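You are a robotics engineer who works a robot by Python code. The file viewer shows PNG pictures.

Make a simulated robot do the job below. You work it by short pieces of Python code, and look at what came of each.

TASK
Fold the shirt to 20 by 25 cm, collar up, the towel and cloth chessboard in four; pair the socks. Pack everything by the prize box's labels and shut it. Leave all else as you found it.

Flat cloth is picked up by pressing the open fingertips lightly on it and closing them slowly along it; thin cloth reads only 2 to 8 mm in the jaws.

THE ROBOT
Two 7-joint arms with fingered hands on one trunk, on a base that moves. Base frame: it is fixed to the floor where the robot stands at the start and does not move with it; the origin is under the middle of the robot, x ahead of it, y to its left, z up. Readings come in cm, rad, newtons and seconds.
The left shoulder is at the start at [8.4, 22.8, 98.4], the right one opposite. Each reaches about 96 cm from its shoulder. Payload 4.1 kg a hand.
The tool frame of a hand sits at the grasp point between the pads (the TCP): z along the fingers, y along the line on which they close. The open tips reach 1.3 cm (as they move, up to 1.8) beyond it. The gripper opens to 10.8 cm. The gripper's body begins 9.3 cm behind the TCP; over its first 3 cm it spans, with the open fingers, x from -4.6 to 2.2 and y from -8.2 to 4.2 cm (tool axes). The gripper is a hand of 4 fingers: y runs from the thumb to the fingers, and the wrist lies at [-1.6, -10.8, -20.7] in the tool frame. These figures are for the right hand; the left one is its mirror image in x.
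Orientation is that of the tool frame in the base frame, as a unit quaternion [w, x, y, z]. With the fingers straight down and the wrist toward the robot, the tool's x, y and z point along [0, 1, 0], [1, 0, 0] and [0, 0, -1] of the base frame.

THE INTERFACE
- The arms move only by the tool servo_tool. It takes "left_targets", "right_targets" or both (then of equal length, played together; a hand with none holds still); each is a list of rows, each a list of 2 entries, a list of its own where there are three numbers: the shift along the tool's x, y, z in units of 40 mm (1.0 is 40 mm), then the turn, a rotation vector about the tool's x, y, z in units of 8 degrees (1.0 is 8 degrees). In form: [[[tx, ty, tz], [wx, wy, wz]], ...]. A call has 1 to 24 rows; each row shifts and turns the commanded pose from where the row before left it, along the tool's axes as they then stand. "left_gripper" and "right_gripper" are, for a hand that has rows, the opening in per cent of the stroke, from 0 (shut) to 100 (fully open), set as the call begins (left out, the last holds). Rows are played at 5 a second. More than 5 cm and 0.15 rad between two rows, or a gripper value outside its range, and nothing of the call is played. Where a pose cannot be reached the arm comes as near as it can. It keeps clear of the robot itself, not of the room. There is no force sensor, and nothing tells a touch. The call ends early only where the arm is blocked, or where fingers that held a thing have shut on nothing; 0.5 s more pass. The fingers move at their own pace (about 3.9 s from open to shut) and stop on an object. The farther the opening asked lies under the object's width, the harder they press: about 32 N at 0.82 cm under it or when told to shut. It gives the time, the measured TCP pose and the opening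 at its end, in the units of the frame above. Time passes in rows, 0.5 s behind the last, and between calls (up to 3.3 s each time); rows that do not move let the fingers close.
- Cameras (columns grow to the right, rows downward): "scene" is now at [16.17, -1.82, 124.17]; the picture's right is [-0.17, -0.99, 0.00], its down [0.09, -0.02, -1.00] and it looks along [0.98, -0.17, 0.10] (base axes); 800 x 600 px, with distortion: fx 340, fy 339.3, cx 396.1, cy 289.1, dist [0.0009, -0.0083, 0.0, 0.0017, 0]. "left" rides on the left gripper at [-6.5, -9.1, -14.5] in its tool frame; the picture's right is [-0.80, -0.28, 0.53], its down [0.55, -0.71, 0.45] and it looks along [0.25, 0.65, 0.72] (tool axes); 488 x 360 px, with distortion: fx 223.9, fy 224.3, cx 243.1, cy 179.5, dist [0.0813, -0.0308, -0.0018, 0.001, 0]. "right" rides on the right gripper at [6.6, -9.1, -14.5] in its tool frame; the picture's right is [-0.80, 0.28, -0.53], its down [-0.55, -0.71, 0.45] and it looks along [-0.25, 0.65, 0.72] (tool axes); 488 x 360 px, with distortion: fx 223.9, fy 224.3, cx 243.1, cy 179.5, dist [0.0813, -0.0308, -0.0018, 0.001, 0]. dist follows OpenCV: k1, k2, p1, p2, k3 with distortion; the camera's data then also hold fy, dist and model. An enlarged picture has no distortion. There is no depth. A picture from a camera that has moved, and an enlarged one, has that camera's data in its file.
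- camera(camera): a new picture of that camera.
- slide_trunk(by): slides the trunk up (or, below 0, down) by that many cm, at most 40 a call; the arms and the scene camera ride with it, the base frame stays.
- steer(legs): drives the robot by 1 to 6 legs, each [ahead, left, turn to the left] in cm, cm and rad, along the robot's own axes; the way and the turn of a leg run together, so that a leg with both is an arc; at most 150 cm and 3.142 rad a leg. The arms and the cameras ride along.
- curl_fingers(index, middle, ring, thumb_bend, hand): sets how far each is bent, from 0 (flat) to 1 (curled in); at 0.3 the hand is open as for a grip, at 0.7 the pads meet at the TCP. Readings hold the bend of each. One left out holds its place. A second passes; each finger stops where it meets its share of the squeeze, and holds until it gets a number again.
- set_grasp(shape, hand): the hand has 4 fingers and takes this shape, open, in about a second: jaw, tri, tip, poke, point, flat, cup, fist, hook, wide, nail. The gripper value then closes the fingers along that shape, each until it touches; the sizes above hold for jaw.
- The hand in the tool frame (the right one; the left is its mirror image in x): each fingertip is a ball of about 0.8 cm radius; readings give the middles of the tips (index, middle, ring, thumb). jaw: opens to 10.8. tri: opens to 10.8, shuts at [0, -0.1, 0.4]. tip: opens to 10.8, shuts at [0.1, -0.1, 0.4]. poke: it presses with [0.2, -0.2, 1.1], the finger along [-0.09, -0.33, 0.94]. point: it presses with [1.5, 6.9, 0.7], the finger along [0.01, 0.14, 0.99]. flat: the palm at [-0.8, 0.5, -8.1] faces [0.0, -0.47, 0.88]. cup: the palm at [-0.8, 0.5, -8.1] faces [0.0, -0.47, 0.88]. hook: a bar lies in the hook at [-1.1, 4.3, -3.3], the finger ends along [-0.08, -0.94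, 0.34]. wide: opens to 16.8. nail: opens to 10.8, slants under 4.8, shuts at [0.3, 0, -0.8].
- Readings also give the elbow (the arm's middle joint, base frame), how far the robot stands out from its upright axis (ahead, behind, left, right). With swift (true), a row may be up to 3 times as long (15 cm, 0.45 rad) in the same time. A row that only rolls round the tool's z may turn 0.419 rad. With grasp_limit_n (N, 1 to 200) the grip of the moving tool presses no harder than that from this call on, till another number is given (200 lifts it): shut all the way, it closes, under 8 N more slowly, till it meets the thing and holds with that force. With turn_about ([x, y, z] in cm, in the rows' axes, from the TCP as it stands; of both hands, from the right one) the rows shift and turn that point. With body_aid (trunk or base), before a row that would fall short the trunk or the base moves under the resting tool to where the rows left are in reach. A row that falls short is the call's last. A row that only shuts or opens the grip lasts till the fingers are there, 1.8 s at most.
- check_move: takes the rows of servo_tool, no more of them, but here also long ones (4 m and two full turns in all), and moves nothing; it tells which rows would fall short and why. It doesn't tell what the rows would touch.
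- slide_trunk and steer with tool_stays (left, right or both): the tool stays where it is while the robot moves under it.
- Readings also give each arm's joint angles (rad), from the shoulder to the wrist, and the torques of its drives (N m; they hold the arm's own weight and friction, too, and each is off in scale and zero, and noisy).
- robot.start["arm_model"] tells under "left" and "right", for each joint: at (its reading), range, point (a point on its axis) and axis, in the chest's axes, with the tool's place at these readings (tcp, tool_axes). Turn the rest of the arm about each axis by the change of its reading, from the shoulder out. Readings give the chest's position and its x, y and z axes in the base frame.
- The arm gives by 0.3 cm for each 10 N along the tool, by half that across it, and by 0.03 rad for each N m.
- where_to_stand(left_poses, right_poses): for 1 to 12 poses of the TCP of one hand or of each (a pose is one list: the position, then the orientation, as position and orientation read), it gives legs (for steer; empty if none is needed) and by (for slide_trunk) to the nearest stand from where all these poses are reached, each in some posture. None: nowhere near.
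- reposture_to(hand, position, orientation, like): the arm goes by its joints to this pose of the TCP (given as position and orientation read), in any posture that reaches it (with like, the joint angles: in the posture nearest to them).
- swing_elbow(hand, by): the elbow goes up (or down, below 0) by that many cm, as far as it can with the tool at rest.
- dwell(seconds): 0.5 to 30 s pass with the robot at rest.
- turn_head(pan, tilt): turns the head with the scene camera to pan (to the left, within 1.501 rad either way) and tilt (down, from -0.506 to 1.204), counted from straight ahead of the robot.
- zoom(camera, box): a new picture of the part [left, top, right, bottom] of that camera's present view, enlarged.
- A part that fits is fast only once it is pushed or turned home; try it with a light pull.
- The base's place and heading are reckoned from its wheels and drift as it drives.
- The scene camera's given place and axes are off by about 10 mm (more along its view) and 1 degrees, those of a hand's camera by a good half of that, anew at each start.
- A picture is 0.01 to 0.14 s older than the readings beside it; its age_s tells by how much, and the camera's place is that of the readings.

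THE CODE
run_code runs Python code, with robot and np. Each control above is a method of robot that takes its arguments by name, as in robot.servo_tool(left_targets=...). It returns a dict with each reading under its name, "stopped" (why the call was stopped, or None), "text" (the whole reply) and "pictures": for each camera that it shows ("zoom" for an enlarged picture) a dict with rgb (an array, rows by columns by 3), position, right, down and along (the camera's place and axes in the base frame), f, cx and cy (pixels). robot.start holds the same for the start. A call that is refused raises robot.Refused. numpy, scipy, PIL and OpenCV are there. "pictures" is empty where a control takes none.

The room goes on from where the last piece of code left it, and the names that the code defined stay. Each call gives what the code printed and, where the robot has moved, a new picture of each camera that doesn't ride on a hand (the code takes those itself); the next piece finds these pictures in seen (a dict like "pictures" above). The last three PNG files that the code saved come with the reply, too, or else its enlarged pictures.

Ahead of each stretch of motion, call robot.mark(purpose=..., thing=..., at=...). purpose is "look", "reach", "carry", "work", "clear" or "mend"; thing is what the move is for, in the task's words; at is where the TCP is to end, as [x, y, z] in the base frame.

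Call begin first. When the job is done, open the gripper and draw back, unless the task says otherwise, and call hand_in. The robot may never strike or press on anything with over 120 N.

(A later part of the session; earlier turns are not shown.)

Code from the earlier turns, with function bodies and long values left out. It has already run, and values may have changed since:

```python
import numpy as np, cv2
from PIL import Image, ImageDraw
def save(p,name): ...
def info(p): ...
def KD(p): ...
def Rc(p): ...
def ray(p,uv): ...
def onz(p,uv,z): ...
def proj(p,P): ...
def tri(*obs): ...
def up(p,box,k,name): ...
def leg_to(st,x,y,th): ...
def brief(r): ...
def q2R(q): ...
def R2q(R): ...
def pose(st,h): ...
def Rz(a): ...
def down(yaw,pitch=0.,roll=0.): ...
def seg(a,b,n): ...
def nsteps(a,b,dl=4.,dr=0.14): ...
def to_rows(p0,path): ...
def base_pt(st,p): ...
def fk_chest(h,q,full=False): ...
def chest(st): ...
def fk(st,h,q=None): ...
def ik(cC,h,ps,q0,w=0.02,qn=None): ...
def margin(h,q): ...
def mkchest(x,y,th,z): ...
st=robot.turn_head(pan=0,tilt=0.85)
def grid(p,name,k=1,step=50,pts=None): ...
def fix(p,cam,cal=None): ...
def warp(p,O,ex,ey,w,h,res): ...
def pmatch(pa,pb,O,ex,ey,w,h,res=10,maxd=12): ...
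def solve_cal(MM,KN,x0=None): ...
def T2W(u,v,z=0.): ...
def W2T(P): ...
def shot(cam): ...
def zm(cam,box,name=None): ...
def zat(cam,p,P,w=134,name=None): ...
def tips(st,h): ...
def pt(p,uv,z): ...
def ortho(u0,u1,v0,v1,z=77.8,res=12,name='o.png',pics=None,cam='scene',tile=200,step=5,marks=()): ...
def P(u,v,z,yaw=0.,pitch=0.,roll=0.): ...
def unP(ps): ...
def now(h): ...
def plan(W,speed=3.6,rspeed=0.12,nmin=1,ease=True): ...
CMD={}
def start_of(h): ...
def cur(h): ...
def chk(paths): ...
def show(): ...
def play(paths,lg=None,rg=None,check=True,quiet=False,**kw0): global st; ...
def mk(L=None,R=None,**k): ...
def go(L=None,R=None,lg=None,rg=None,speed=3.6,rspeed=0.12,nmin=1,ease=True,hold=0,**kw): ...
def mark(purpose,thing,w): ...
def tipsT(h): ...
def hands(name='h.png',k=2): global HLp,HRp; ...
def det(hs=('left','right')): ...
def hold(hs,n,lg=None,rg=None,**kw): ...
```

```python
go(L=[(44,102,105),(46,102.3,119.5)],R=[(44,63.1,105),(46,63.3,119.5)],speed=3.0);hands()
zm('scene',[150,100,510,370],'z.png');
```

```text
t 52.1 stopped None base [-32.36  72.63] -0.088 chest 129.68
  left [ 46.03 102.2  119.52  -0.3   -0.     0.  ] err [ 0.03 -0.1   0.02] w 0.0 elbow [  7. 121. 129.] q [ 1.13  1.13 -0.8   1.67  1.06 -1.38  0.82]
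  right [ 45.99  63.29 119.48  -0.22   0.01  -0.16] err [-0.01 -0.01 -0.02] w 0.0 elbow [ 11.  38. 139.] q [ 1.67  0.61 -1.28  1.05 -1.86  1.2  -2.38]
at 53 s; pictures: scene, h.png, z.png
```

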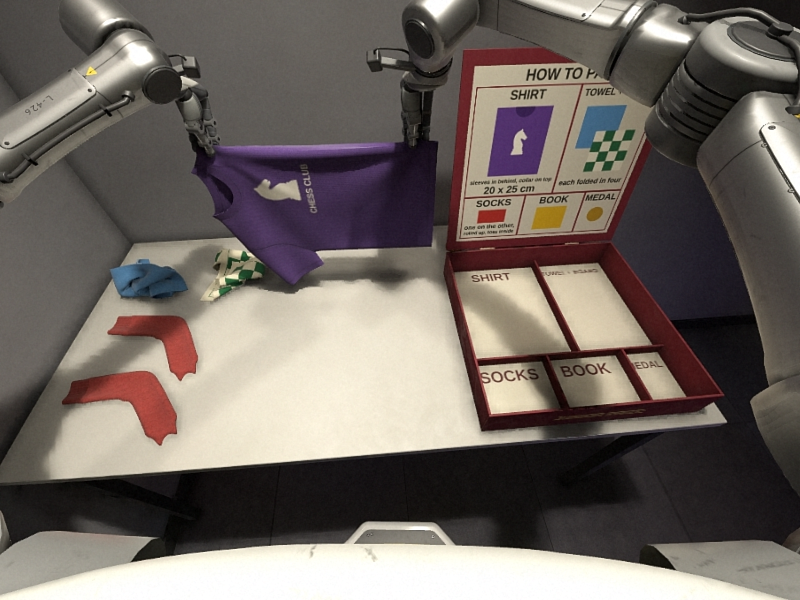

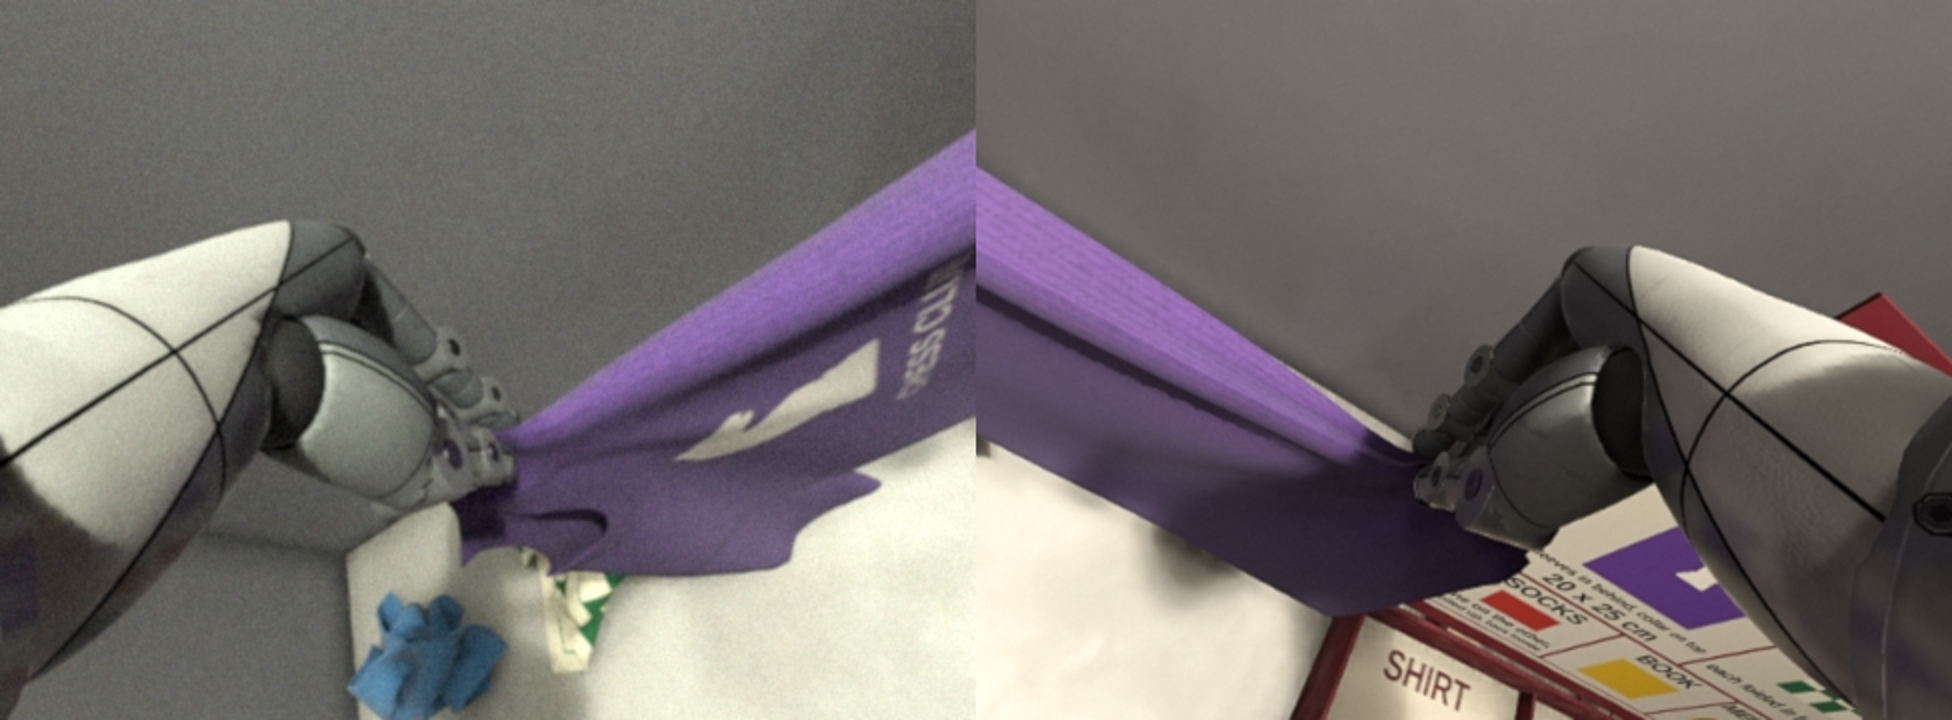

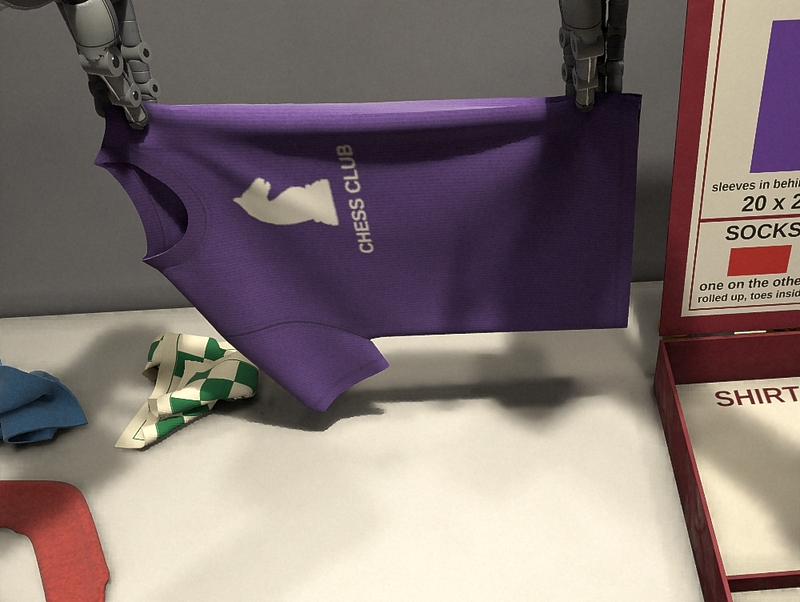

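```python
mark('work','shirt',(8,102.3,80.5))
go(L=[(44,102.3,114,0,3),(26,102.3,98,0,18),(12,102.3,84.5,0,30),(8,102.3,80.6,0,32)],R=[(44,63.3,114,0,3),(26,63.3,98,0,18),(12,63.3,84.5,0,30),(8,63.3,80.6,0,32)],speed=2.8);hands()
O=ortho(-2,60,50,125,res=14,tile=300)
```

```text
t 58.0 stopped None base [-32.36  72.63] -0.088 chest 129.62
  left [  8.07 102.23  80.61   0.05  31.76  -0.04] err [ 0.07 -0.07  0.01] w 0.0 elbow [-32. 126. 107.] q [-0.41  0.94 -0.74  1.96 -1.22 -0.8   2.01]
  right [ 7.92 63.23 80.7   0.16 32.02 -0.13] err [-0.08 -0.07  0.1 ] w 0.0 elbow [  9.  59. 118.] q [ 1.39 -0.1  -2.47  2.   -2.86  2.   -0.26]
at 60 s; pictures: scene, h.png, o.png
```

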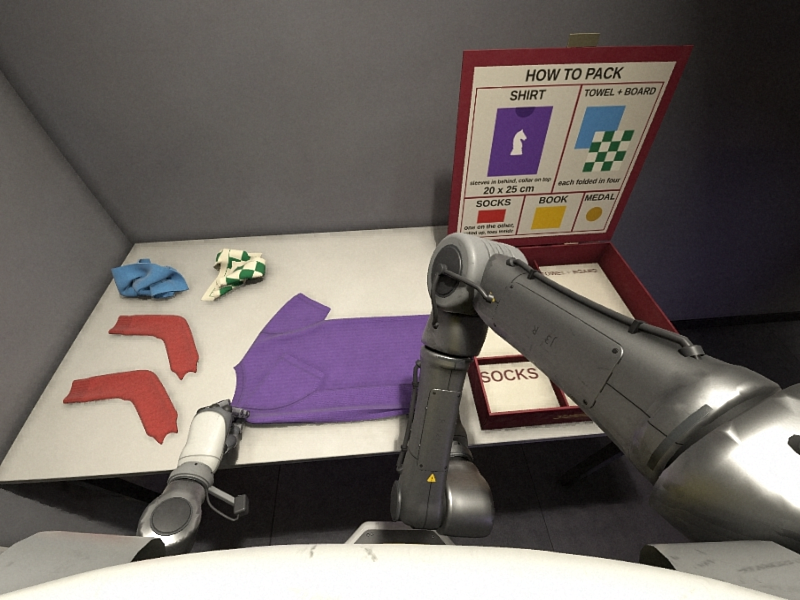

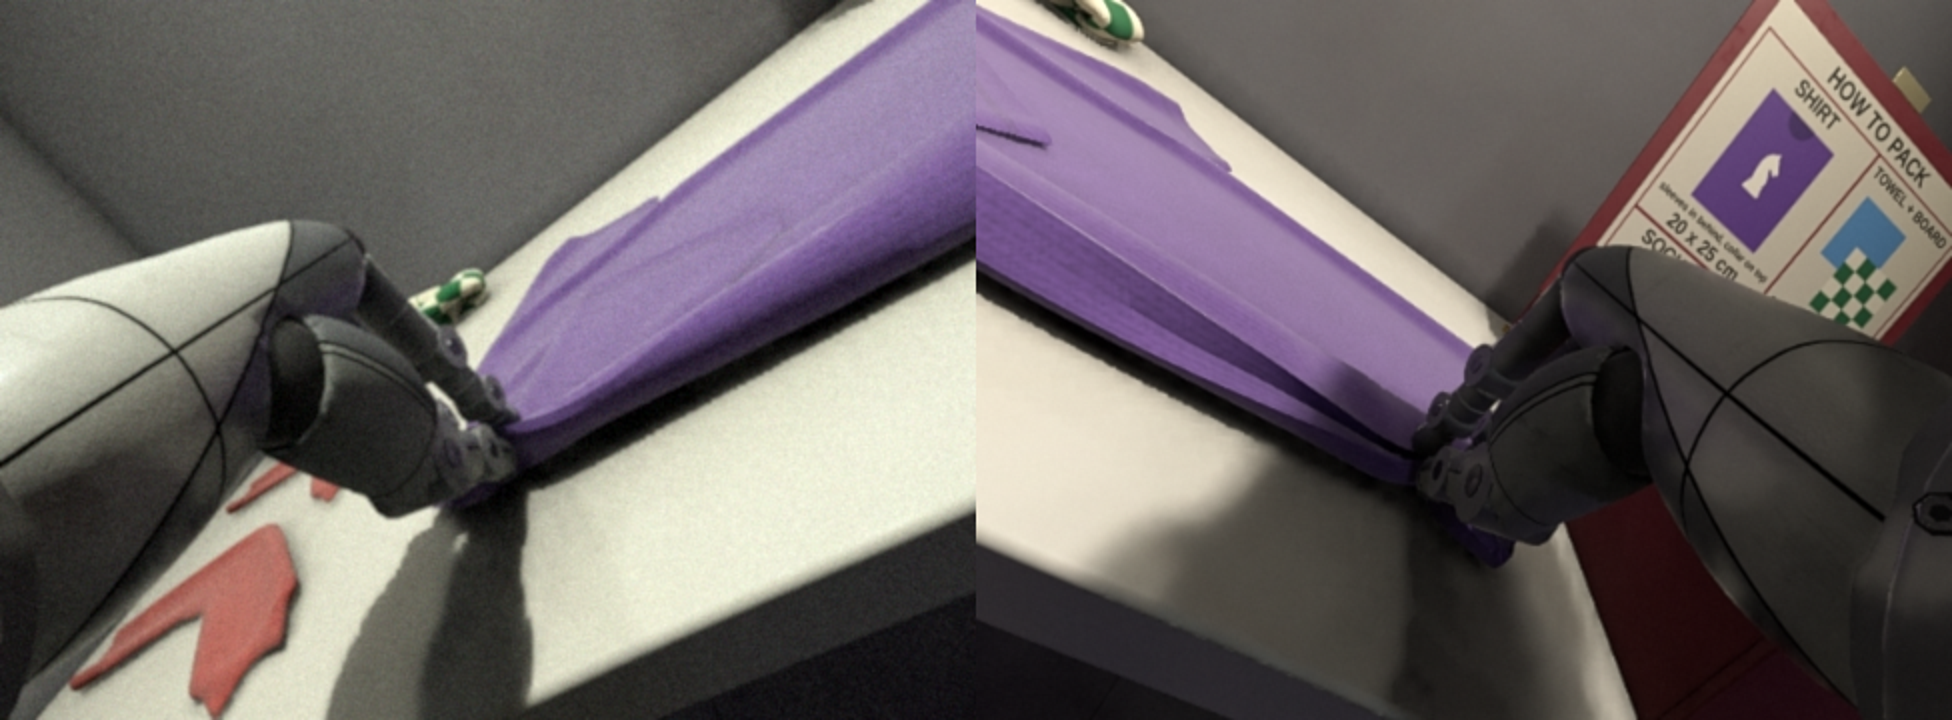

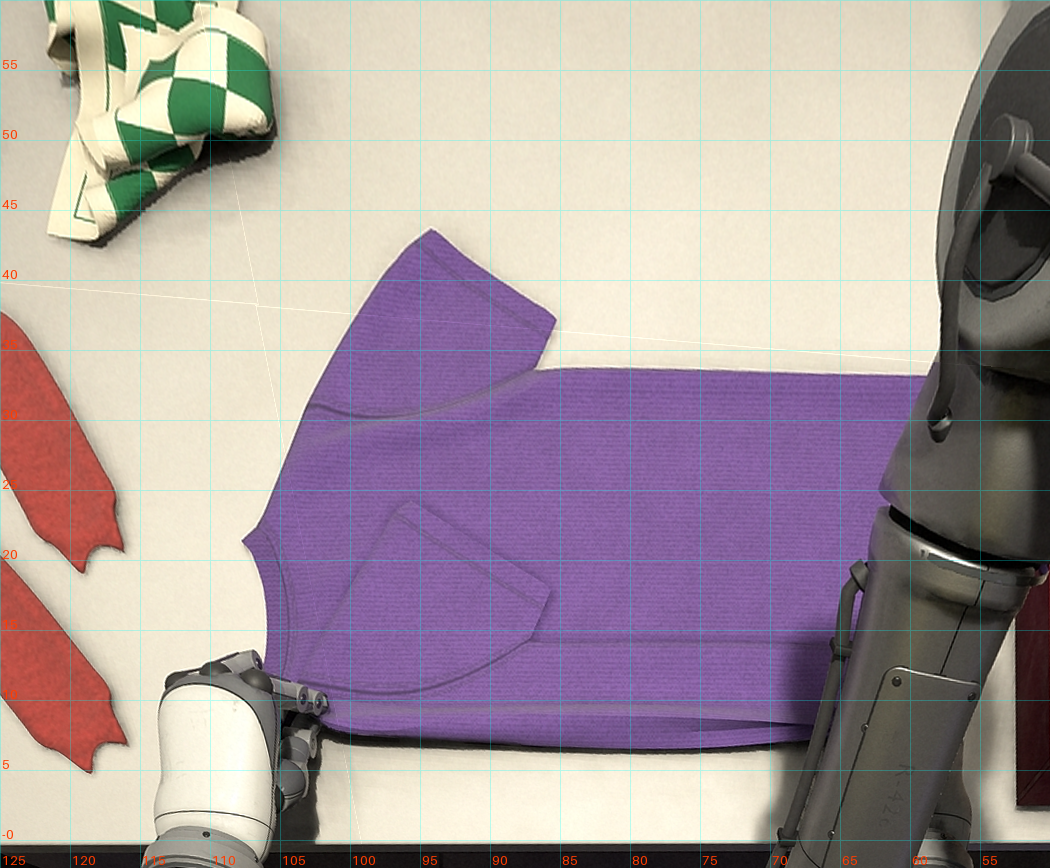

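```python
mark('clear','shirt',(8,102.3,95))
p=mk(L=[(6.5,102.3,82,0,28),(6,102.5,86,0,18),(11,104,97,0,0)],R=[(6.5,63.3,82,0,26),(6,63.3,86,0,14),(11,61,97,0,0)],speed=3.0)
for h in p: p[h]=[start_of(h)]*4+p[h]
play(p,35,35)
O=ortho(-2,60,50,125,res=14,tile=300)
```

```text
Traceback (most recent call last):
  File "code34", line 5, in <module>
    play(p,35,35)
    ~~~~^^^^^^^^^
RuntimeError: NOT MOVED: left hand would fall short: row 11 (row 11: joint 3, 4 at its end (1 is at the shoulder); short by 1.0 cm and 0.017 rad; another posture of the arm reaches the last pose; with body_aid the robot looks for a place from which the rows are in reach)
at 60 s; pictures: scene
```

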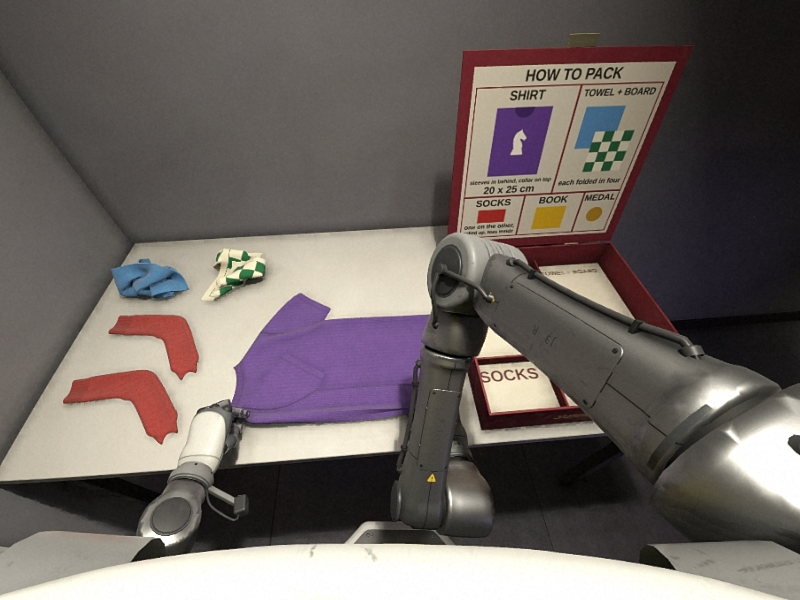

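```python
mark('clear','shirt',(24,100,95))
p=mk(L=[(6.7,102.3,82,0,28),(7.5,102.3,86,0,18),(24,100,95,0,0)],R=[(6.7,63.3,82,0,26),(7.5,63.3,86,0,14),(22,62,97,0,0)],speed=3.2)
for h in p: p[h]=[start_of(h)]*4+p[h]
play(p,35,30)
O=ortho(-2,60,50,125,res=14,tile=300)
```

```text
t 65.1 stopped None base [-32.36  72.63] -0.088 chest 129.59
  left [24.05 99.89 94.97 -0.06  0.16  0.01] err [ 0.05 -0.11 -0.03] w 3.91 elbow [ -8. 128. 116.] q [ 0.38  1.19 -0.81  2.3   0.43 -1.26  1.27]
  right [22.05 62.04 97.01  0.03 -0.    0.  ] err [0.05 0.04 0.01] w 3.44 elbow [ 10.  45. 148.] q [ 2.01  0.48 -2.24  1.97 -2.31  0.8  -0.9 ]
at 65 s; pictures: scene, o.png
```

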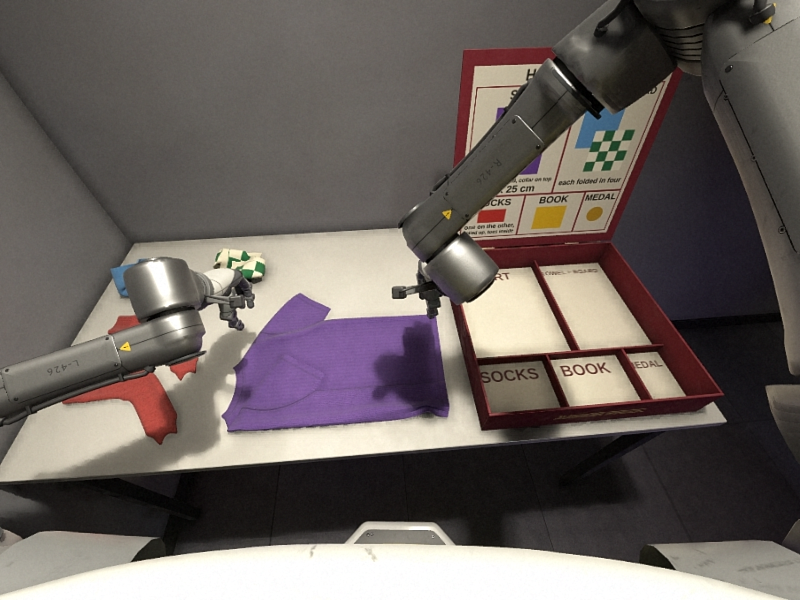

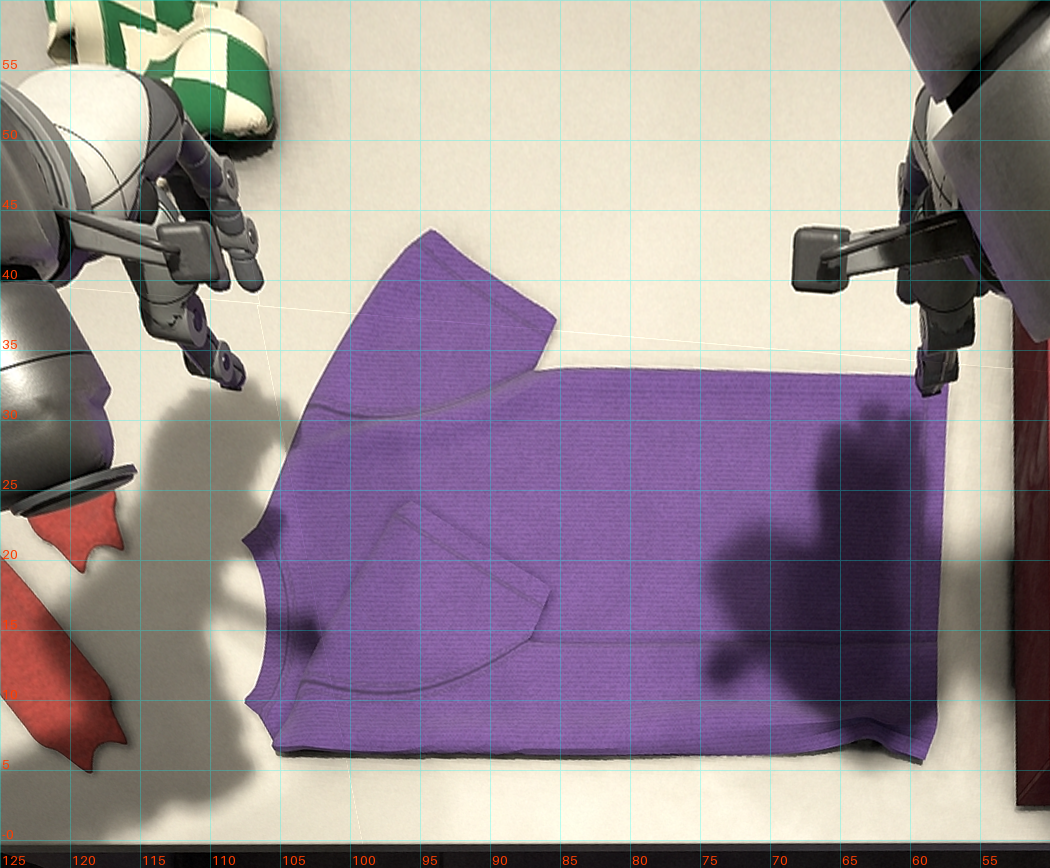

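```python
def repo(h,w,q0,wt=0.05,dry=False):
    global st
    ps=P(*w);q,e,er=ik(chest(st),h,ps,np.array(q0,float),w=wt)
    print('ik',q,round(e,2),round(er,3),'margin',margin(h,q).min().round(2),'elbow',W2T(fk(st,h,q)[2][3]))
    if not dry:
        q1=np.array(st[h+'_joint angles'])
        st=robot.reposture_to(hand=h,position=[float(x) for x in ps[0]],orientation=R2q(ps[1]),like=[float(x) for x in q]);CMD[h]=ps;show()
    return q
q=repo('right',(29,61,94),[0.6,0.9,-0.9,2.0,0.4,-1.2,1.1],dry=True)
q1=np.array(st['right_joint angles'])
for s in np.linspace(0,1,11):
    Pp,Rr,pts=fk(st,'right',q1+(q-q1)*s);print(W2T(Pp),W2T(pts[3]),W2T(pts[5]))
```

```text
ik [ 0.82  0.59 -1.1   1.95  0.38 -1.47  1.27] 0.0 0.0 margin 0.54 elbow [  0.91  30.52 109.44]
[21.91 62.1  97.29] [  9.63  45.76 147.82] [ 10.96  60.49 117.92]
[12.46 71.06 94.98] [ 10.96  44.16 143.82] [  8.53  63.27 116.71]
[ 6.18 80.3  98.19] [ 11.78  42.54 139.71] [  6.79  65.83 116.58]
[  4.77  87.72 104.85] [ 12.1   40.91 135.56] [  5.98  67.9  117.25]
[  8.28  91.74 112.06] [ 11.92  39.28 131.42] [  6.19  69.28 118.34]
[ 15.28  91.72 117.15] [ 11.24  37.68 127.33] [  7.37  69.8  119.42]
[ 23.38  88.02 118.42] [ 10.07  36.12 123.35] [  9.33  69.37 120.11]
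[ 30.14  81.76 115.53] [  8.43  34.61 119.52] [ 11.76  67.99 120.11]
[ 33.71  74.36 109.37] [  6.34  33.16 115.9 ] [ 14.29  65.76 119.21]
[ 33.27  67.14 101.58] [  3.82  31.8  112.52] [ 16.54  62.81 117.38]
[29.01 61.   93.99] [  0.91  30.52 109.44] [ 18.17  59.37 114.69]
at 65 s; pictures: none, as the robot has not moved
```

```python
mark('reach','shirt',(29,61,94))
q=repo('right',(29,61,94),[0.6,0.9,-0.9,2.0,0.4,-1.2,1.1])
```

```text
ik [ 0.82  0.59 -1.1   1.95  0.38 -1.47  1.27] 0.0 0.0 margin 0.54 elbow [  0.91  30.52 109.44]
t 69.3 stopped None base [-32.36  72.63] -0.088 chest 129.63
  left [24.06 99.92 94.96 -0.06  0.07  0.09] err [ 0.06 -0.08 -0.04] w 3.91 elbow [ -8. 129. 116.] q [ 0.39  1.2  -0.82  2.29  0.42 -1.26  1.28]
  right [29.01 60.99 93.94  0.1  -0.24 -0.1 ] err [ 0.01 -0.01 -0.06] w 3.44 elbow [  0.  31. 108.] q [ 0.8   0.58 -1.07  1.95  0.37 -1.49  1.24]
at 69 s; pictures: scene
```

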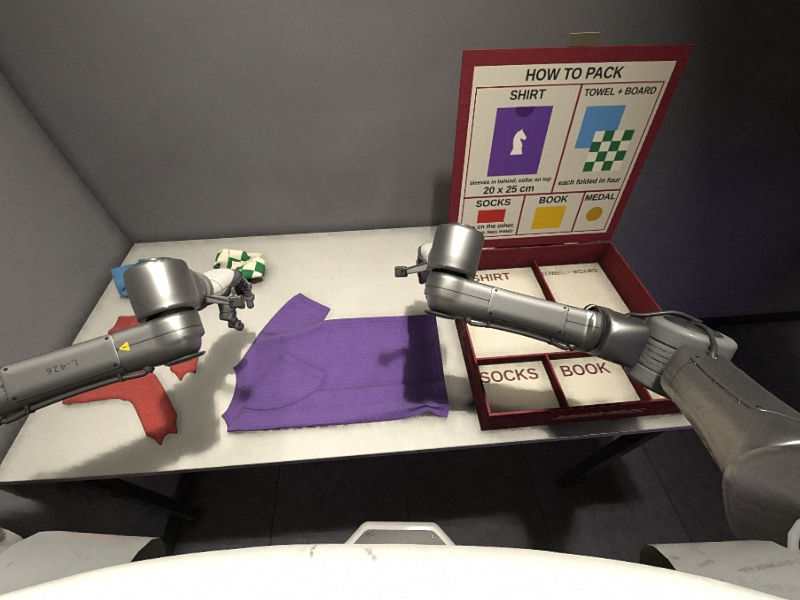

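```python
mark('reach','shirt',(39.2,94.2,79.4))
go(L=[(37.5,95,86),(39.2,94.2,81)],R=[(30.2,60.1,85),(30.4,60,81)],speed=3.4,quiet=True)
go(L=[(39.2,94.2,79.0)],R=[(30.4,60,79.0)],speed=1.0)
hold(('left','right'),7,0,0);det();hands()
```

```text
t 72.4 stopped None base [-32.36  72.63] -0.088 chest 129.67
  left [39.31 94.02 79.37 -0.22  0.41 -0.05] err [ 0.11 -0.18  0.37] w 3.95 elbow [  1. 115. 106.] q [ 0.58  0.73 -0.97  1.5   0.33 -0.95  1.12]
  right [30.37 59.97 79.33  0.19 -0.24 -0.1 ] err [-0.03 -0.03  0.33] w 3.42 elbow [ -3.  33. 103.] q [ 0.67  0.49 -1.17  1.6   0.19 -1.16  1.24]
t 76.4 stopped None base [-32.36  72.63] -0.088 chest 129.64
  left [39.27 94.   79.45 -0.22  0.34 -0.14] err [ 0.07 -0.2   0.45] w 0.0 elbow [  1. 115. 106.] q [ 0.59  0.73 -0.97  1.5   0.33 -0.95  1.12]
  right [30.4  60.02 79.35  0.1   0.16  0.01] err [0.   0.02 0.35] w 0.13 elbow [ -3.  33. 103.] q [ 0.66  0.49 -1.17  1.6   0.18 -1.15  1.24]
   left tips [[-0.93, 0.5, 0.49], [1.01, 0.13, 0.48], [2.74, -0.06, 0.06], [-0.13, -0.88, 0.38]] bend [0.7, 0.71, 0.72, 0.7] tq [14.72, 6.66, 1.98, 3.25, -0.31, 0.05, -0.17] tipz [78.97 78.97 79.38 79.07]
   right tips [[1.05, 1.07, 0.43], [-0.94, 0.89, 0.4], [-2.68, 0.34, -0.05], [0.29, 0.0, -0.02]] bend [0.66, 0.7, 0.71, 0.73] tq [14.22, 4.13, 5.56, 3.56, -0.61, -0.43, 0.19] tipz [78.92 78.95 79.4  79.37]
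at 77 s; pictures: scene, h.png
```

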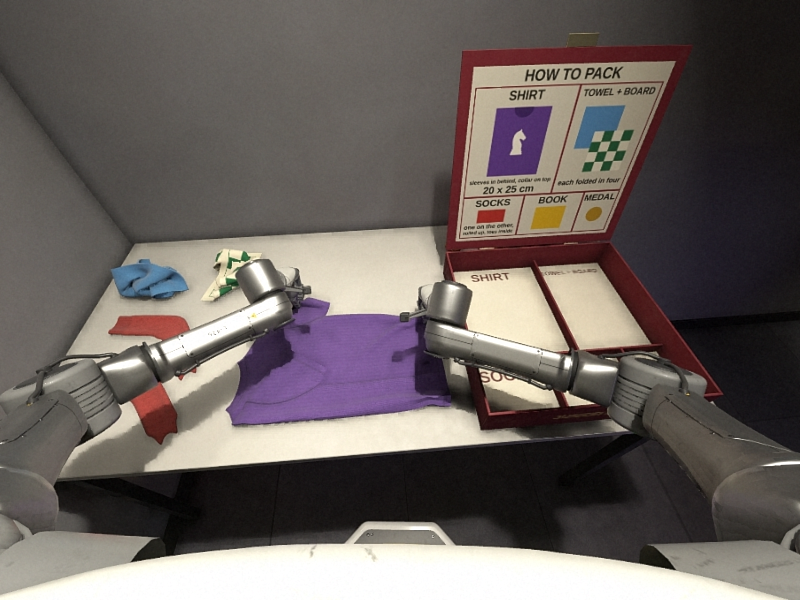

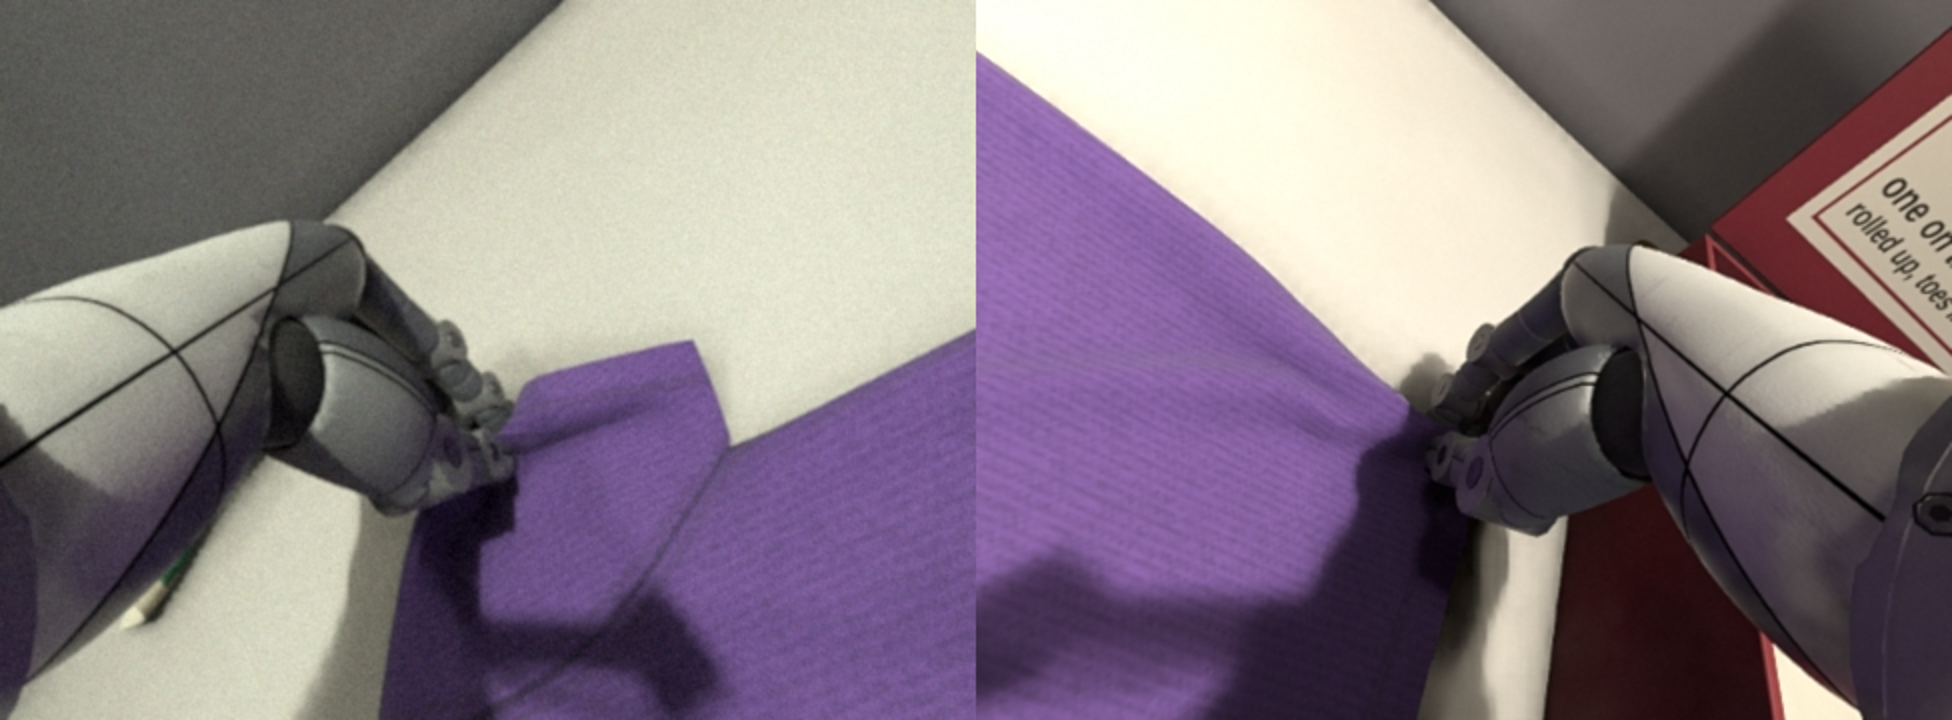

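```python
O=ortho(-2,50,50,115,res=16,tile=260)
zm('right',[180,160,300,280],'z.png');
```

```text
at 77 s; pictures: o.png, z.png
```

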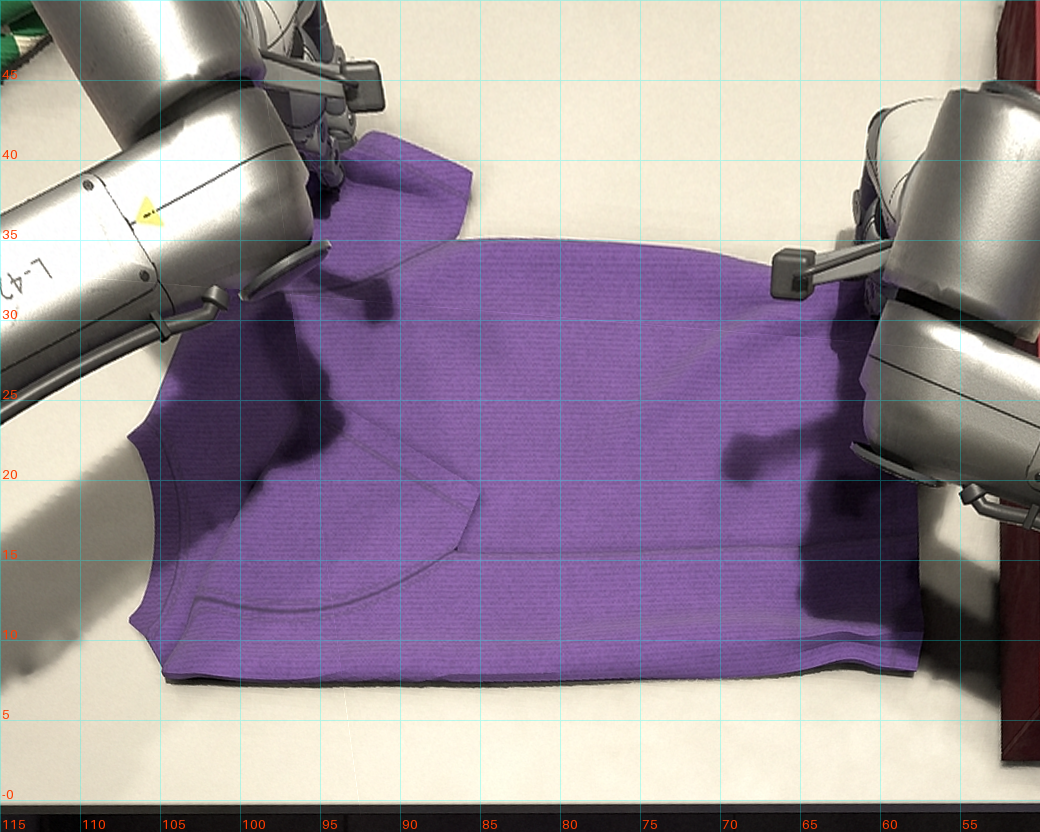

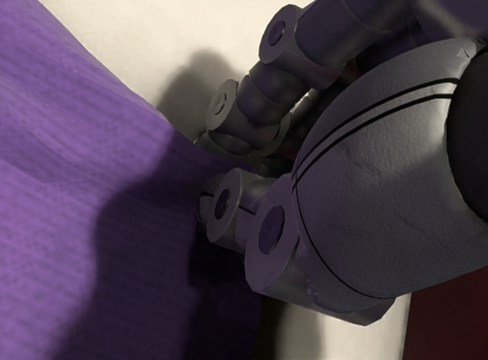

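```python
h8=r'''
def body(h,q,cC=None):
    """spheres (table frame centre, radius) that roughly cover the arm"""
    c,C=cC or chest(st);Pp,T,pts,ax=fk_chest(h,q,True)
    S=[]
    for s in np.linspace(0.3,1,6): S.append((pts[1]+(pts[3]-pts[1])*s,6.5,'upper'))
    a=ax[4]*np.sign(ax[4]@(pts[5]-pts[4]));L=a@(pts[5]-pts[4])
    for s in np.linspace(-6,L,9): S.append((pts[4]+a*s,4.6,'fore'))
    for s in(-2,2): S.append((pts[5]+ax[5]*s,5.6,'wrist'))
    m=1 if h=='right' else -1
    for x,y,z,r,n in[(-1.6,-7.5,-16.3,4.6,'cuff'),(-1.3,-3.5,-12,3.9,'palm'),(-2.8,1,-10,2.6,'palm'),(0,1,-10,2.6,'palm'),(0,-5,-8,2.3,'thenar'),(7.2,-9.8,-15.3,2.2,'cam')]:
        S.append((Pp+T@np.array([m*x,y,z]),r,n))
    return [(W2T(c+C@p),r,n) for p,r,n in S]
def dbox(p,lo,hi):
    d=np.maximum(np.array(lo)-p,p-np.array(hi));return np.linalg.norm(np.maximum(d,0))+min(d.max(),0)
LID=[101.]
def obst(p):
    o={'table':dbox(p,(0,0,73),(70,150,77.6)),'backwall':73-p[0],'leftwall':153-p[1],
       'box':min(dbox(p,(2.3,5,77),(3.1,52.4,86)),dbox(p,(47.8,5,77),(48.6,52.4,86)),dbox(p,(2.3,5,77),(48.6,5.8,86)),dbox(p,(2.3,51.6,77),(48.6,52.4,86))),
       'handle':dbox(p,(-50,145,100),(-25,153,112))}
    a=np.radians(LID[0]);e1=np.array([-np.cos(a),0,np.sin(a)]);e2=np.array([np.sin(a),0,np.cos(a)]);r=p-np.array([48.8,0,86])
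    o['lid']=dbox(np.array([r@e1,p[1],r@e2]),(0,5,0),(46.5,52.4,1))
    return o
def predict(h,path,q=None,cC=None):
    q=np.array(st[h+'_joint angles']) if q is None else np.array(q);Q=[]
    for ps in path:
        q,e,er=ik(cC or chest(st),h,ps,q,w=0.3);Q.append(q)
    return Q
def clear(paths,lim=6,every=2):
    Qs={}
    for h,p in paths.items():
        Q=predict(h,p[::-1][::every][::-1]);Qs[h]=Q;best={}
        for i,q in enumerate(Q):
            for c,r,n in body(h,q):
                for k,d in obst(c).items():
                    if d-r<best.get((n,k),(lim,))[0]: best[(n,k)]=(round(float(d-r),1),i*every)
        print(' clear',h,best,'end q',Q[-1],'min margin',round(min(margin(h,q).min() for q in Q),2))
    return Qs
'''
open('helpers.py','a').write(h8);exec(h8)
S=shot('scene');im=Image.fromarray(S['rgb']).resize((1600,1200));d=ImageDraw.Draw(im)
for h in('left','right'):
    for c,r,n in body(h,st[h+'_joint angles']):
        W=T2W(*c);u,v=proj(S,W)*2;rr=2*340*r/((W-S['position'])@S['along']);d.ellipse([u-rr,v-rr,u+rr,v+rr],outline=(0,255,0))
im.save('b.png')
p=mk(L=[(37.5,94.4,83.5),(28.5,95,88.3,0,8),(20,95,84.5,0,16),(17,95,81,0,20)],R=[(30,60.1,81.5),(27.8,60.2,83.6,0,4),(25,60.2,82.5,0,8),(23.8,60.2,80.8,0,10)],speed=2.2)
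print(chk(p));clear(p);
```

```text
(True, 'every row is in reach')
 clear left {} end q [-0.02  0.87 -0.94  2.03 -0.59 -1.01  1.54] min margin 0.39
 clear right {('palm', 'box'): (3.4, 0), ('thenar', 'box'): (5.5, 0), ('fore', 'box'): (4.9, 14)} end q [ 0.5   0.55 -1.21  1.82 -0.15 -1.21  1.38] min margin 0.68
at 77 s; pictures: scene, b.png
```

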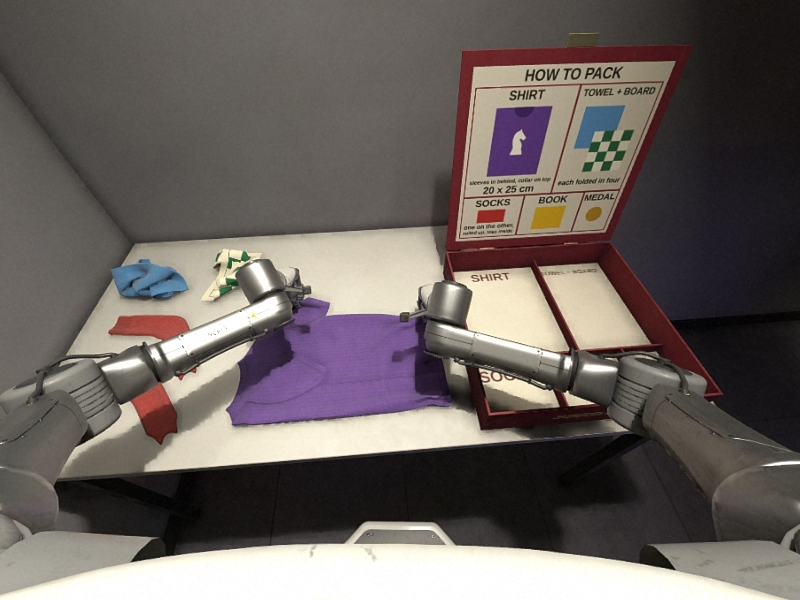

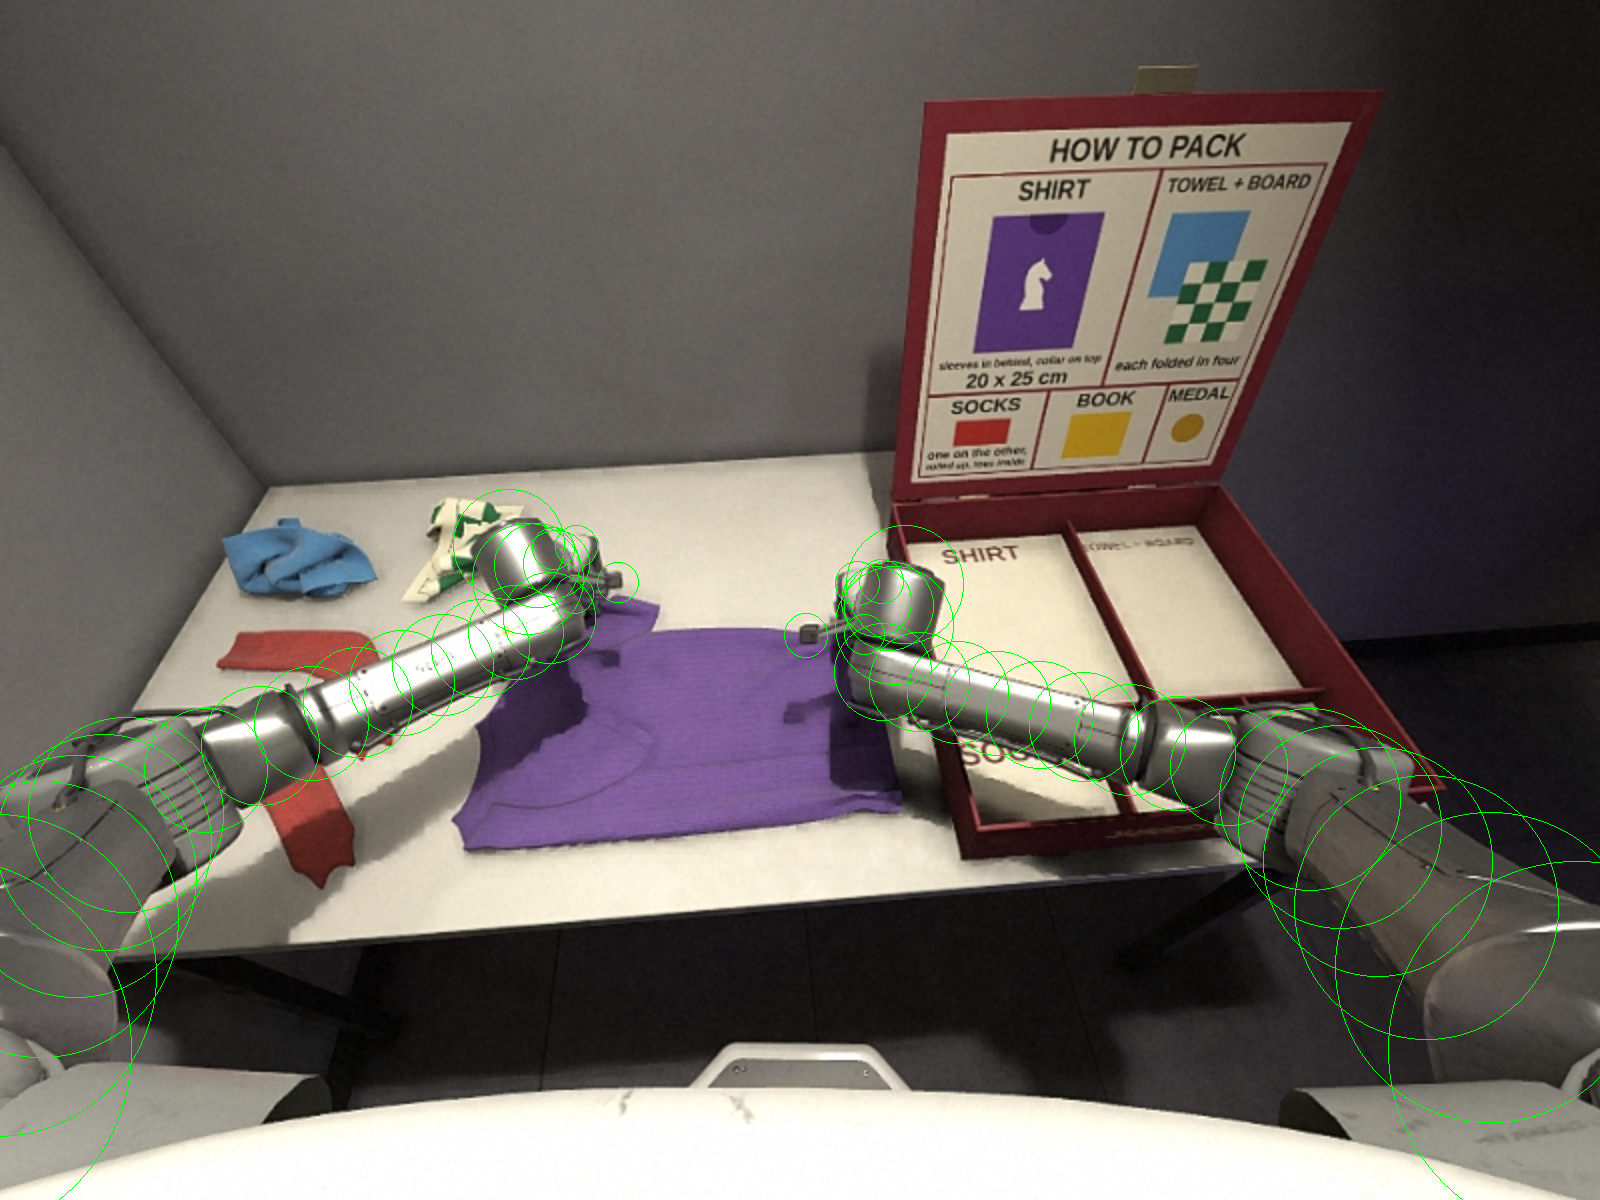

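```python
mark('work','shirt',(17,95,81))
play(p);hands()
O=ortho(-2,50,50,115,res=16,tile=260)
```

```text
t 80.6 stopped None base [-32.36  72.63] -0.088 chest 129.7
  left [17.06 94.89 81.    0.02 19.93 -0.21] err [ 0.06 -0.11  0.  ] w 0.0 elbow [-20. 123. 103.] q [-0.02  0.87 -0.94  2.04 -0.59 -1.02  1.55]
  right [23.8  60.14 80.82 -0.07  9.93 -0.09] err [ 0.   -0.06  0.02] w 0.11 elbow [ -9.  30. 101.] q [ 0.5   0.56 -1.22  1.83 -0.16 -1.22  1.39]
at 83 s; pictures: scene, h.png, o.png
```

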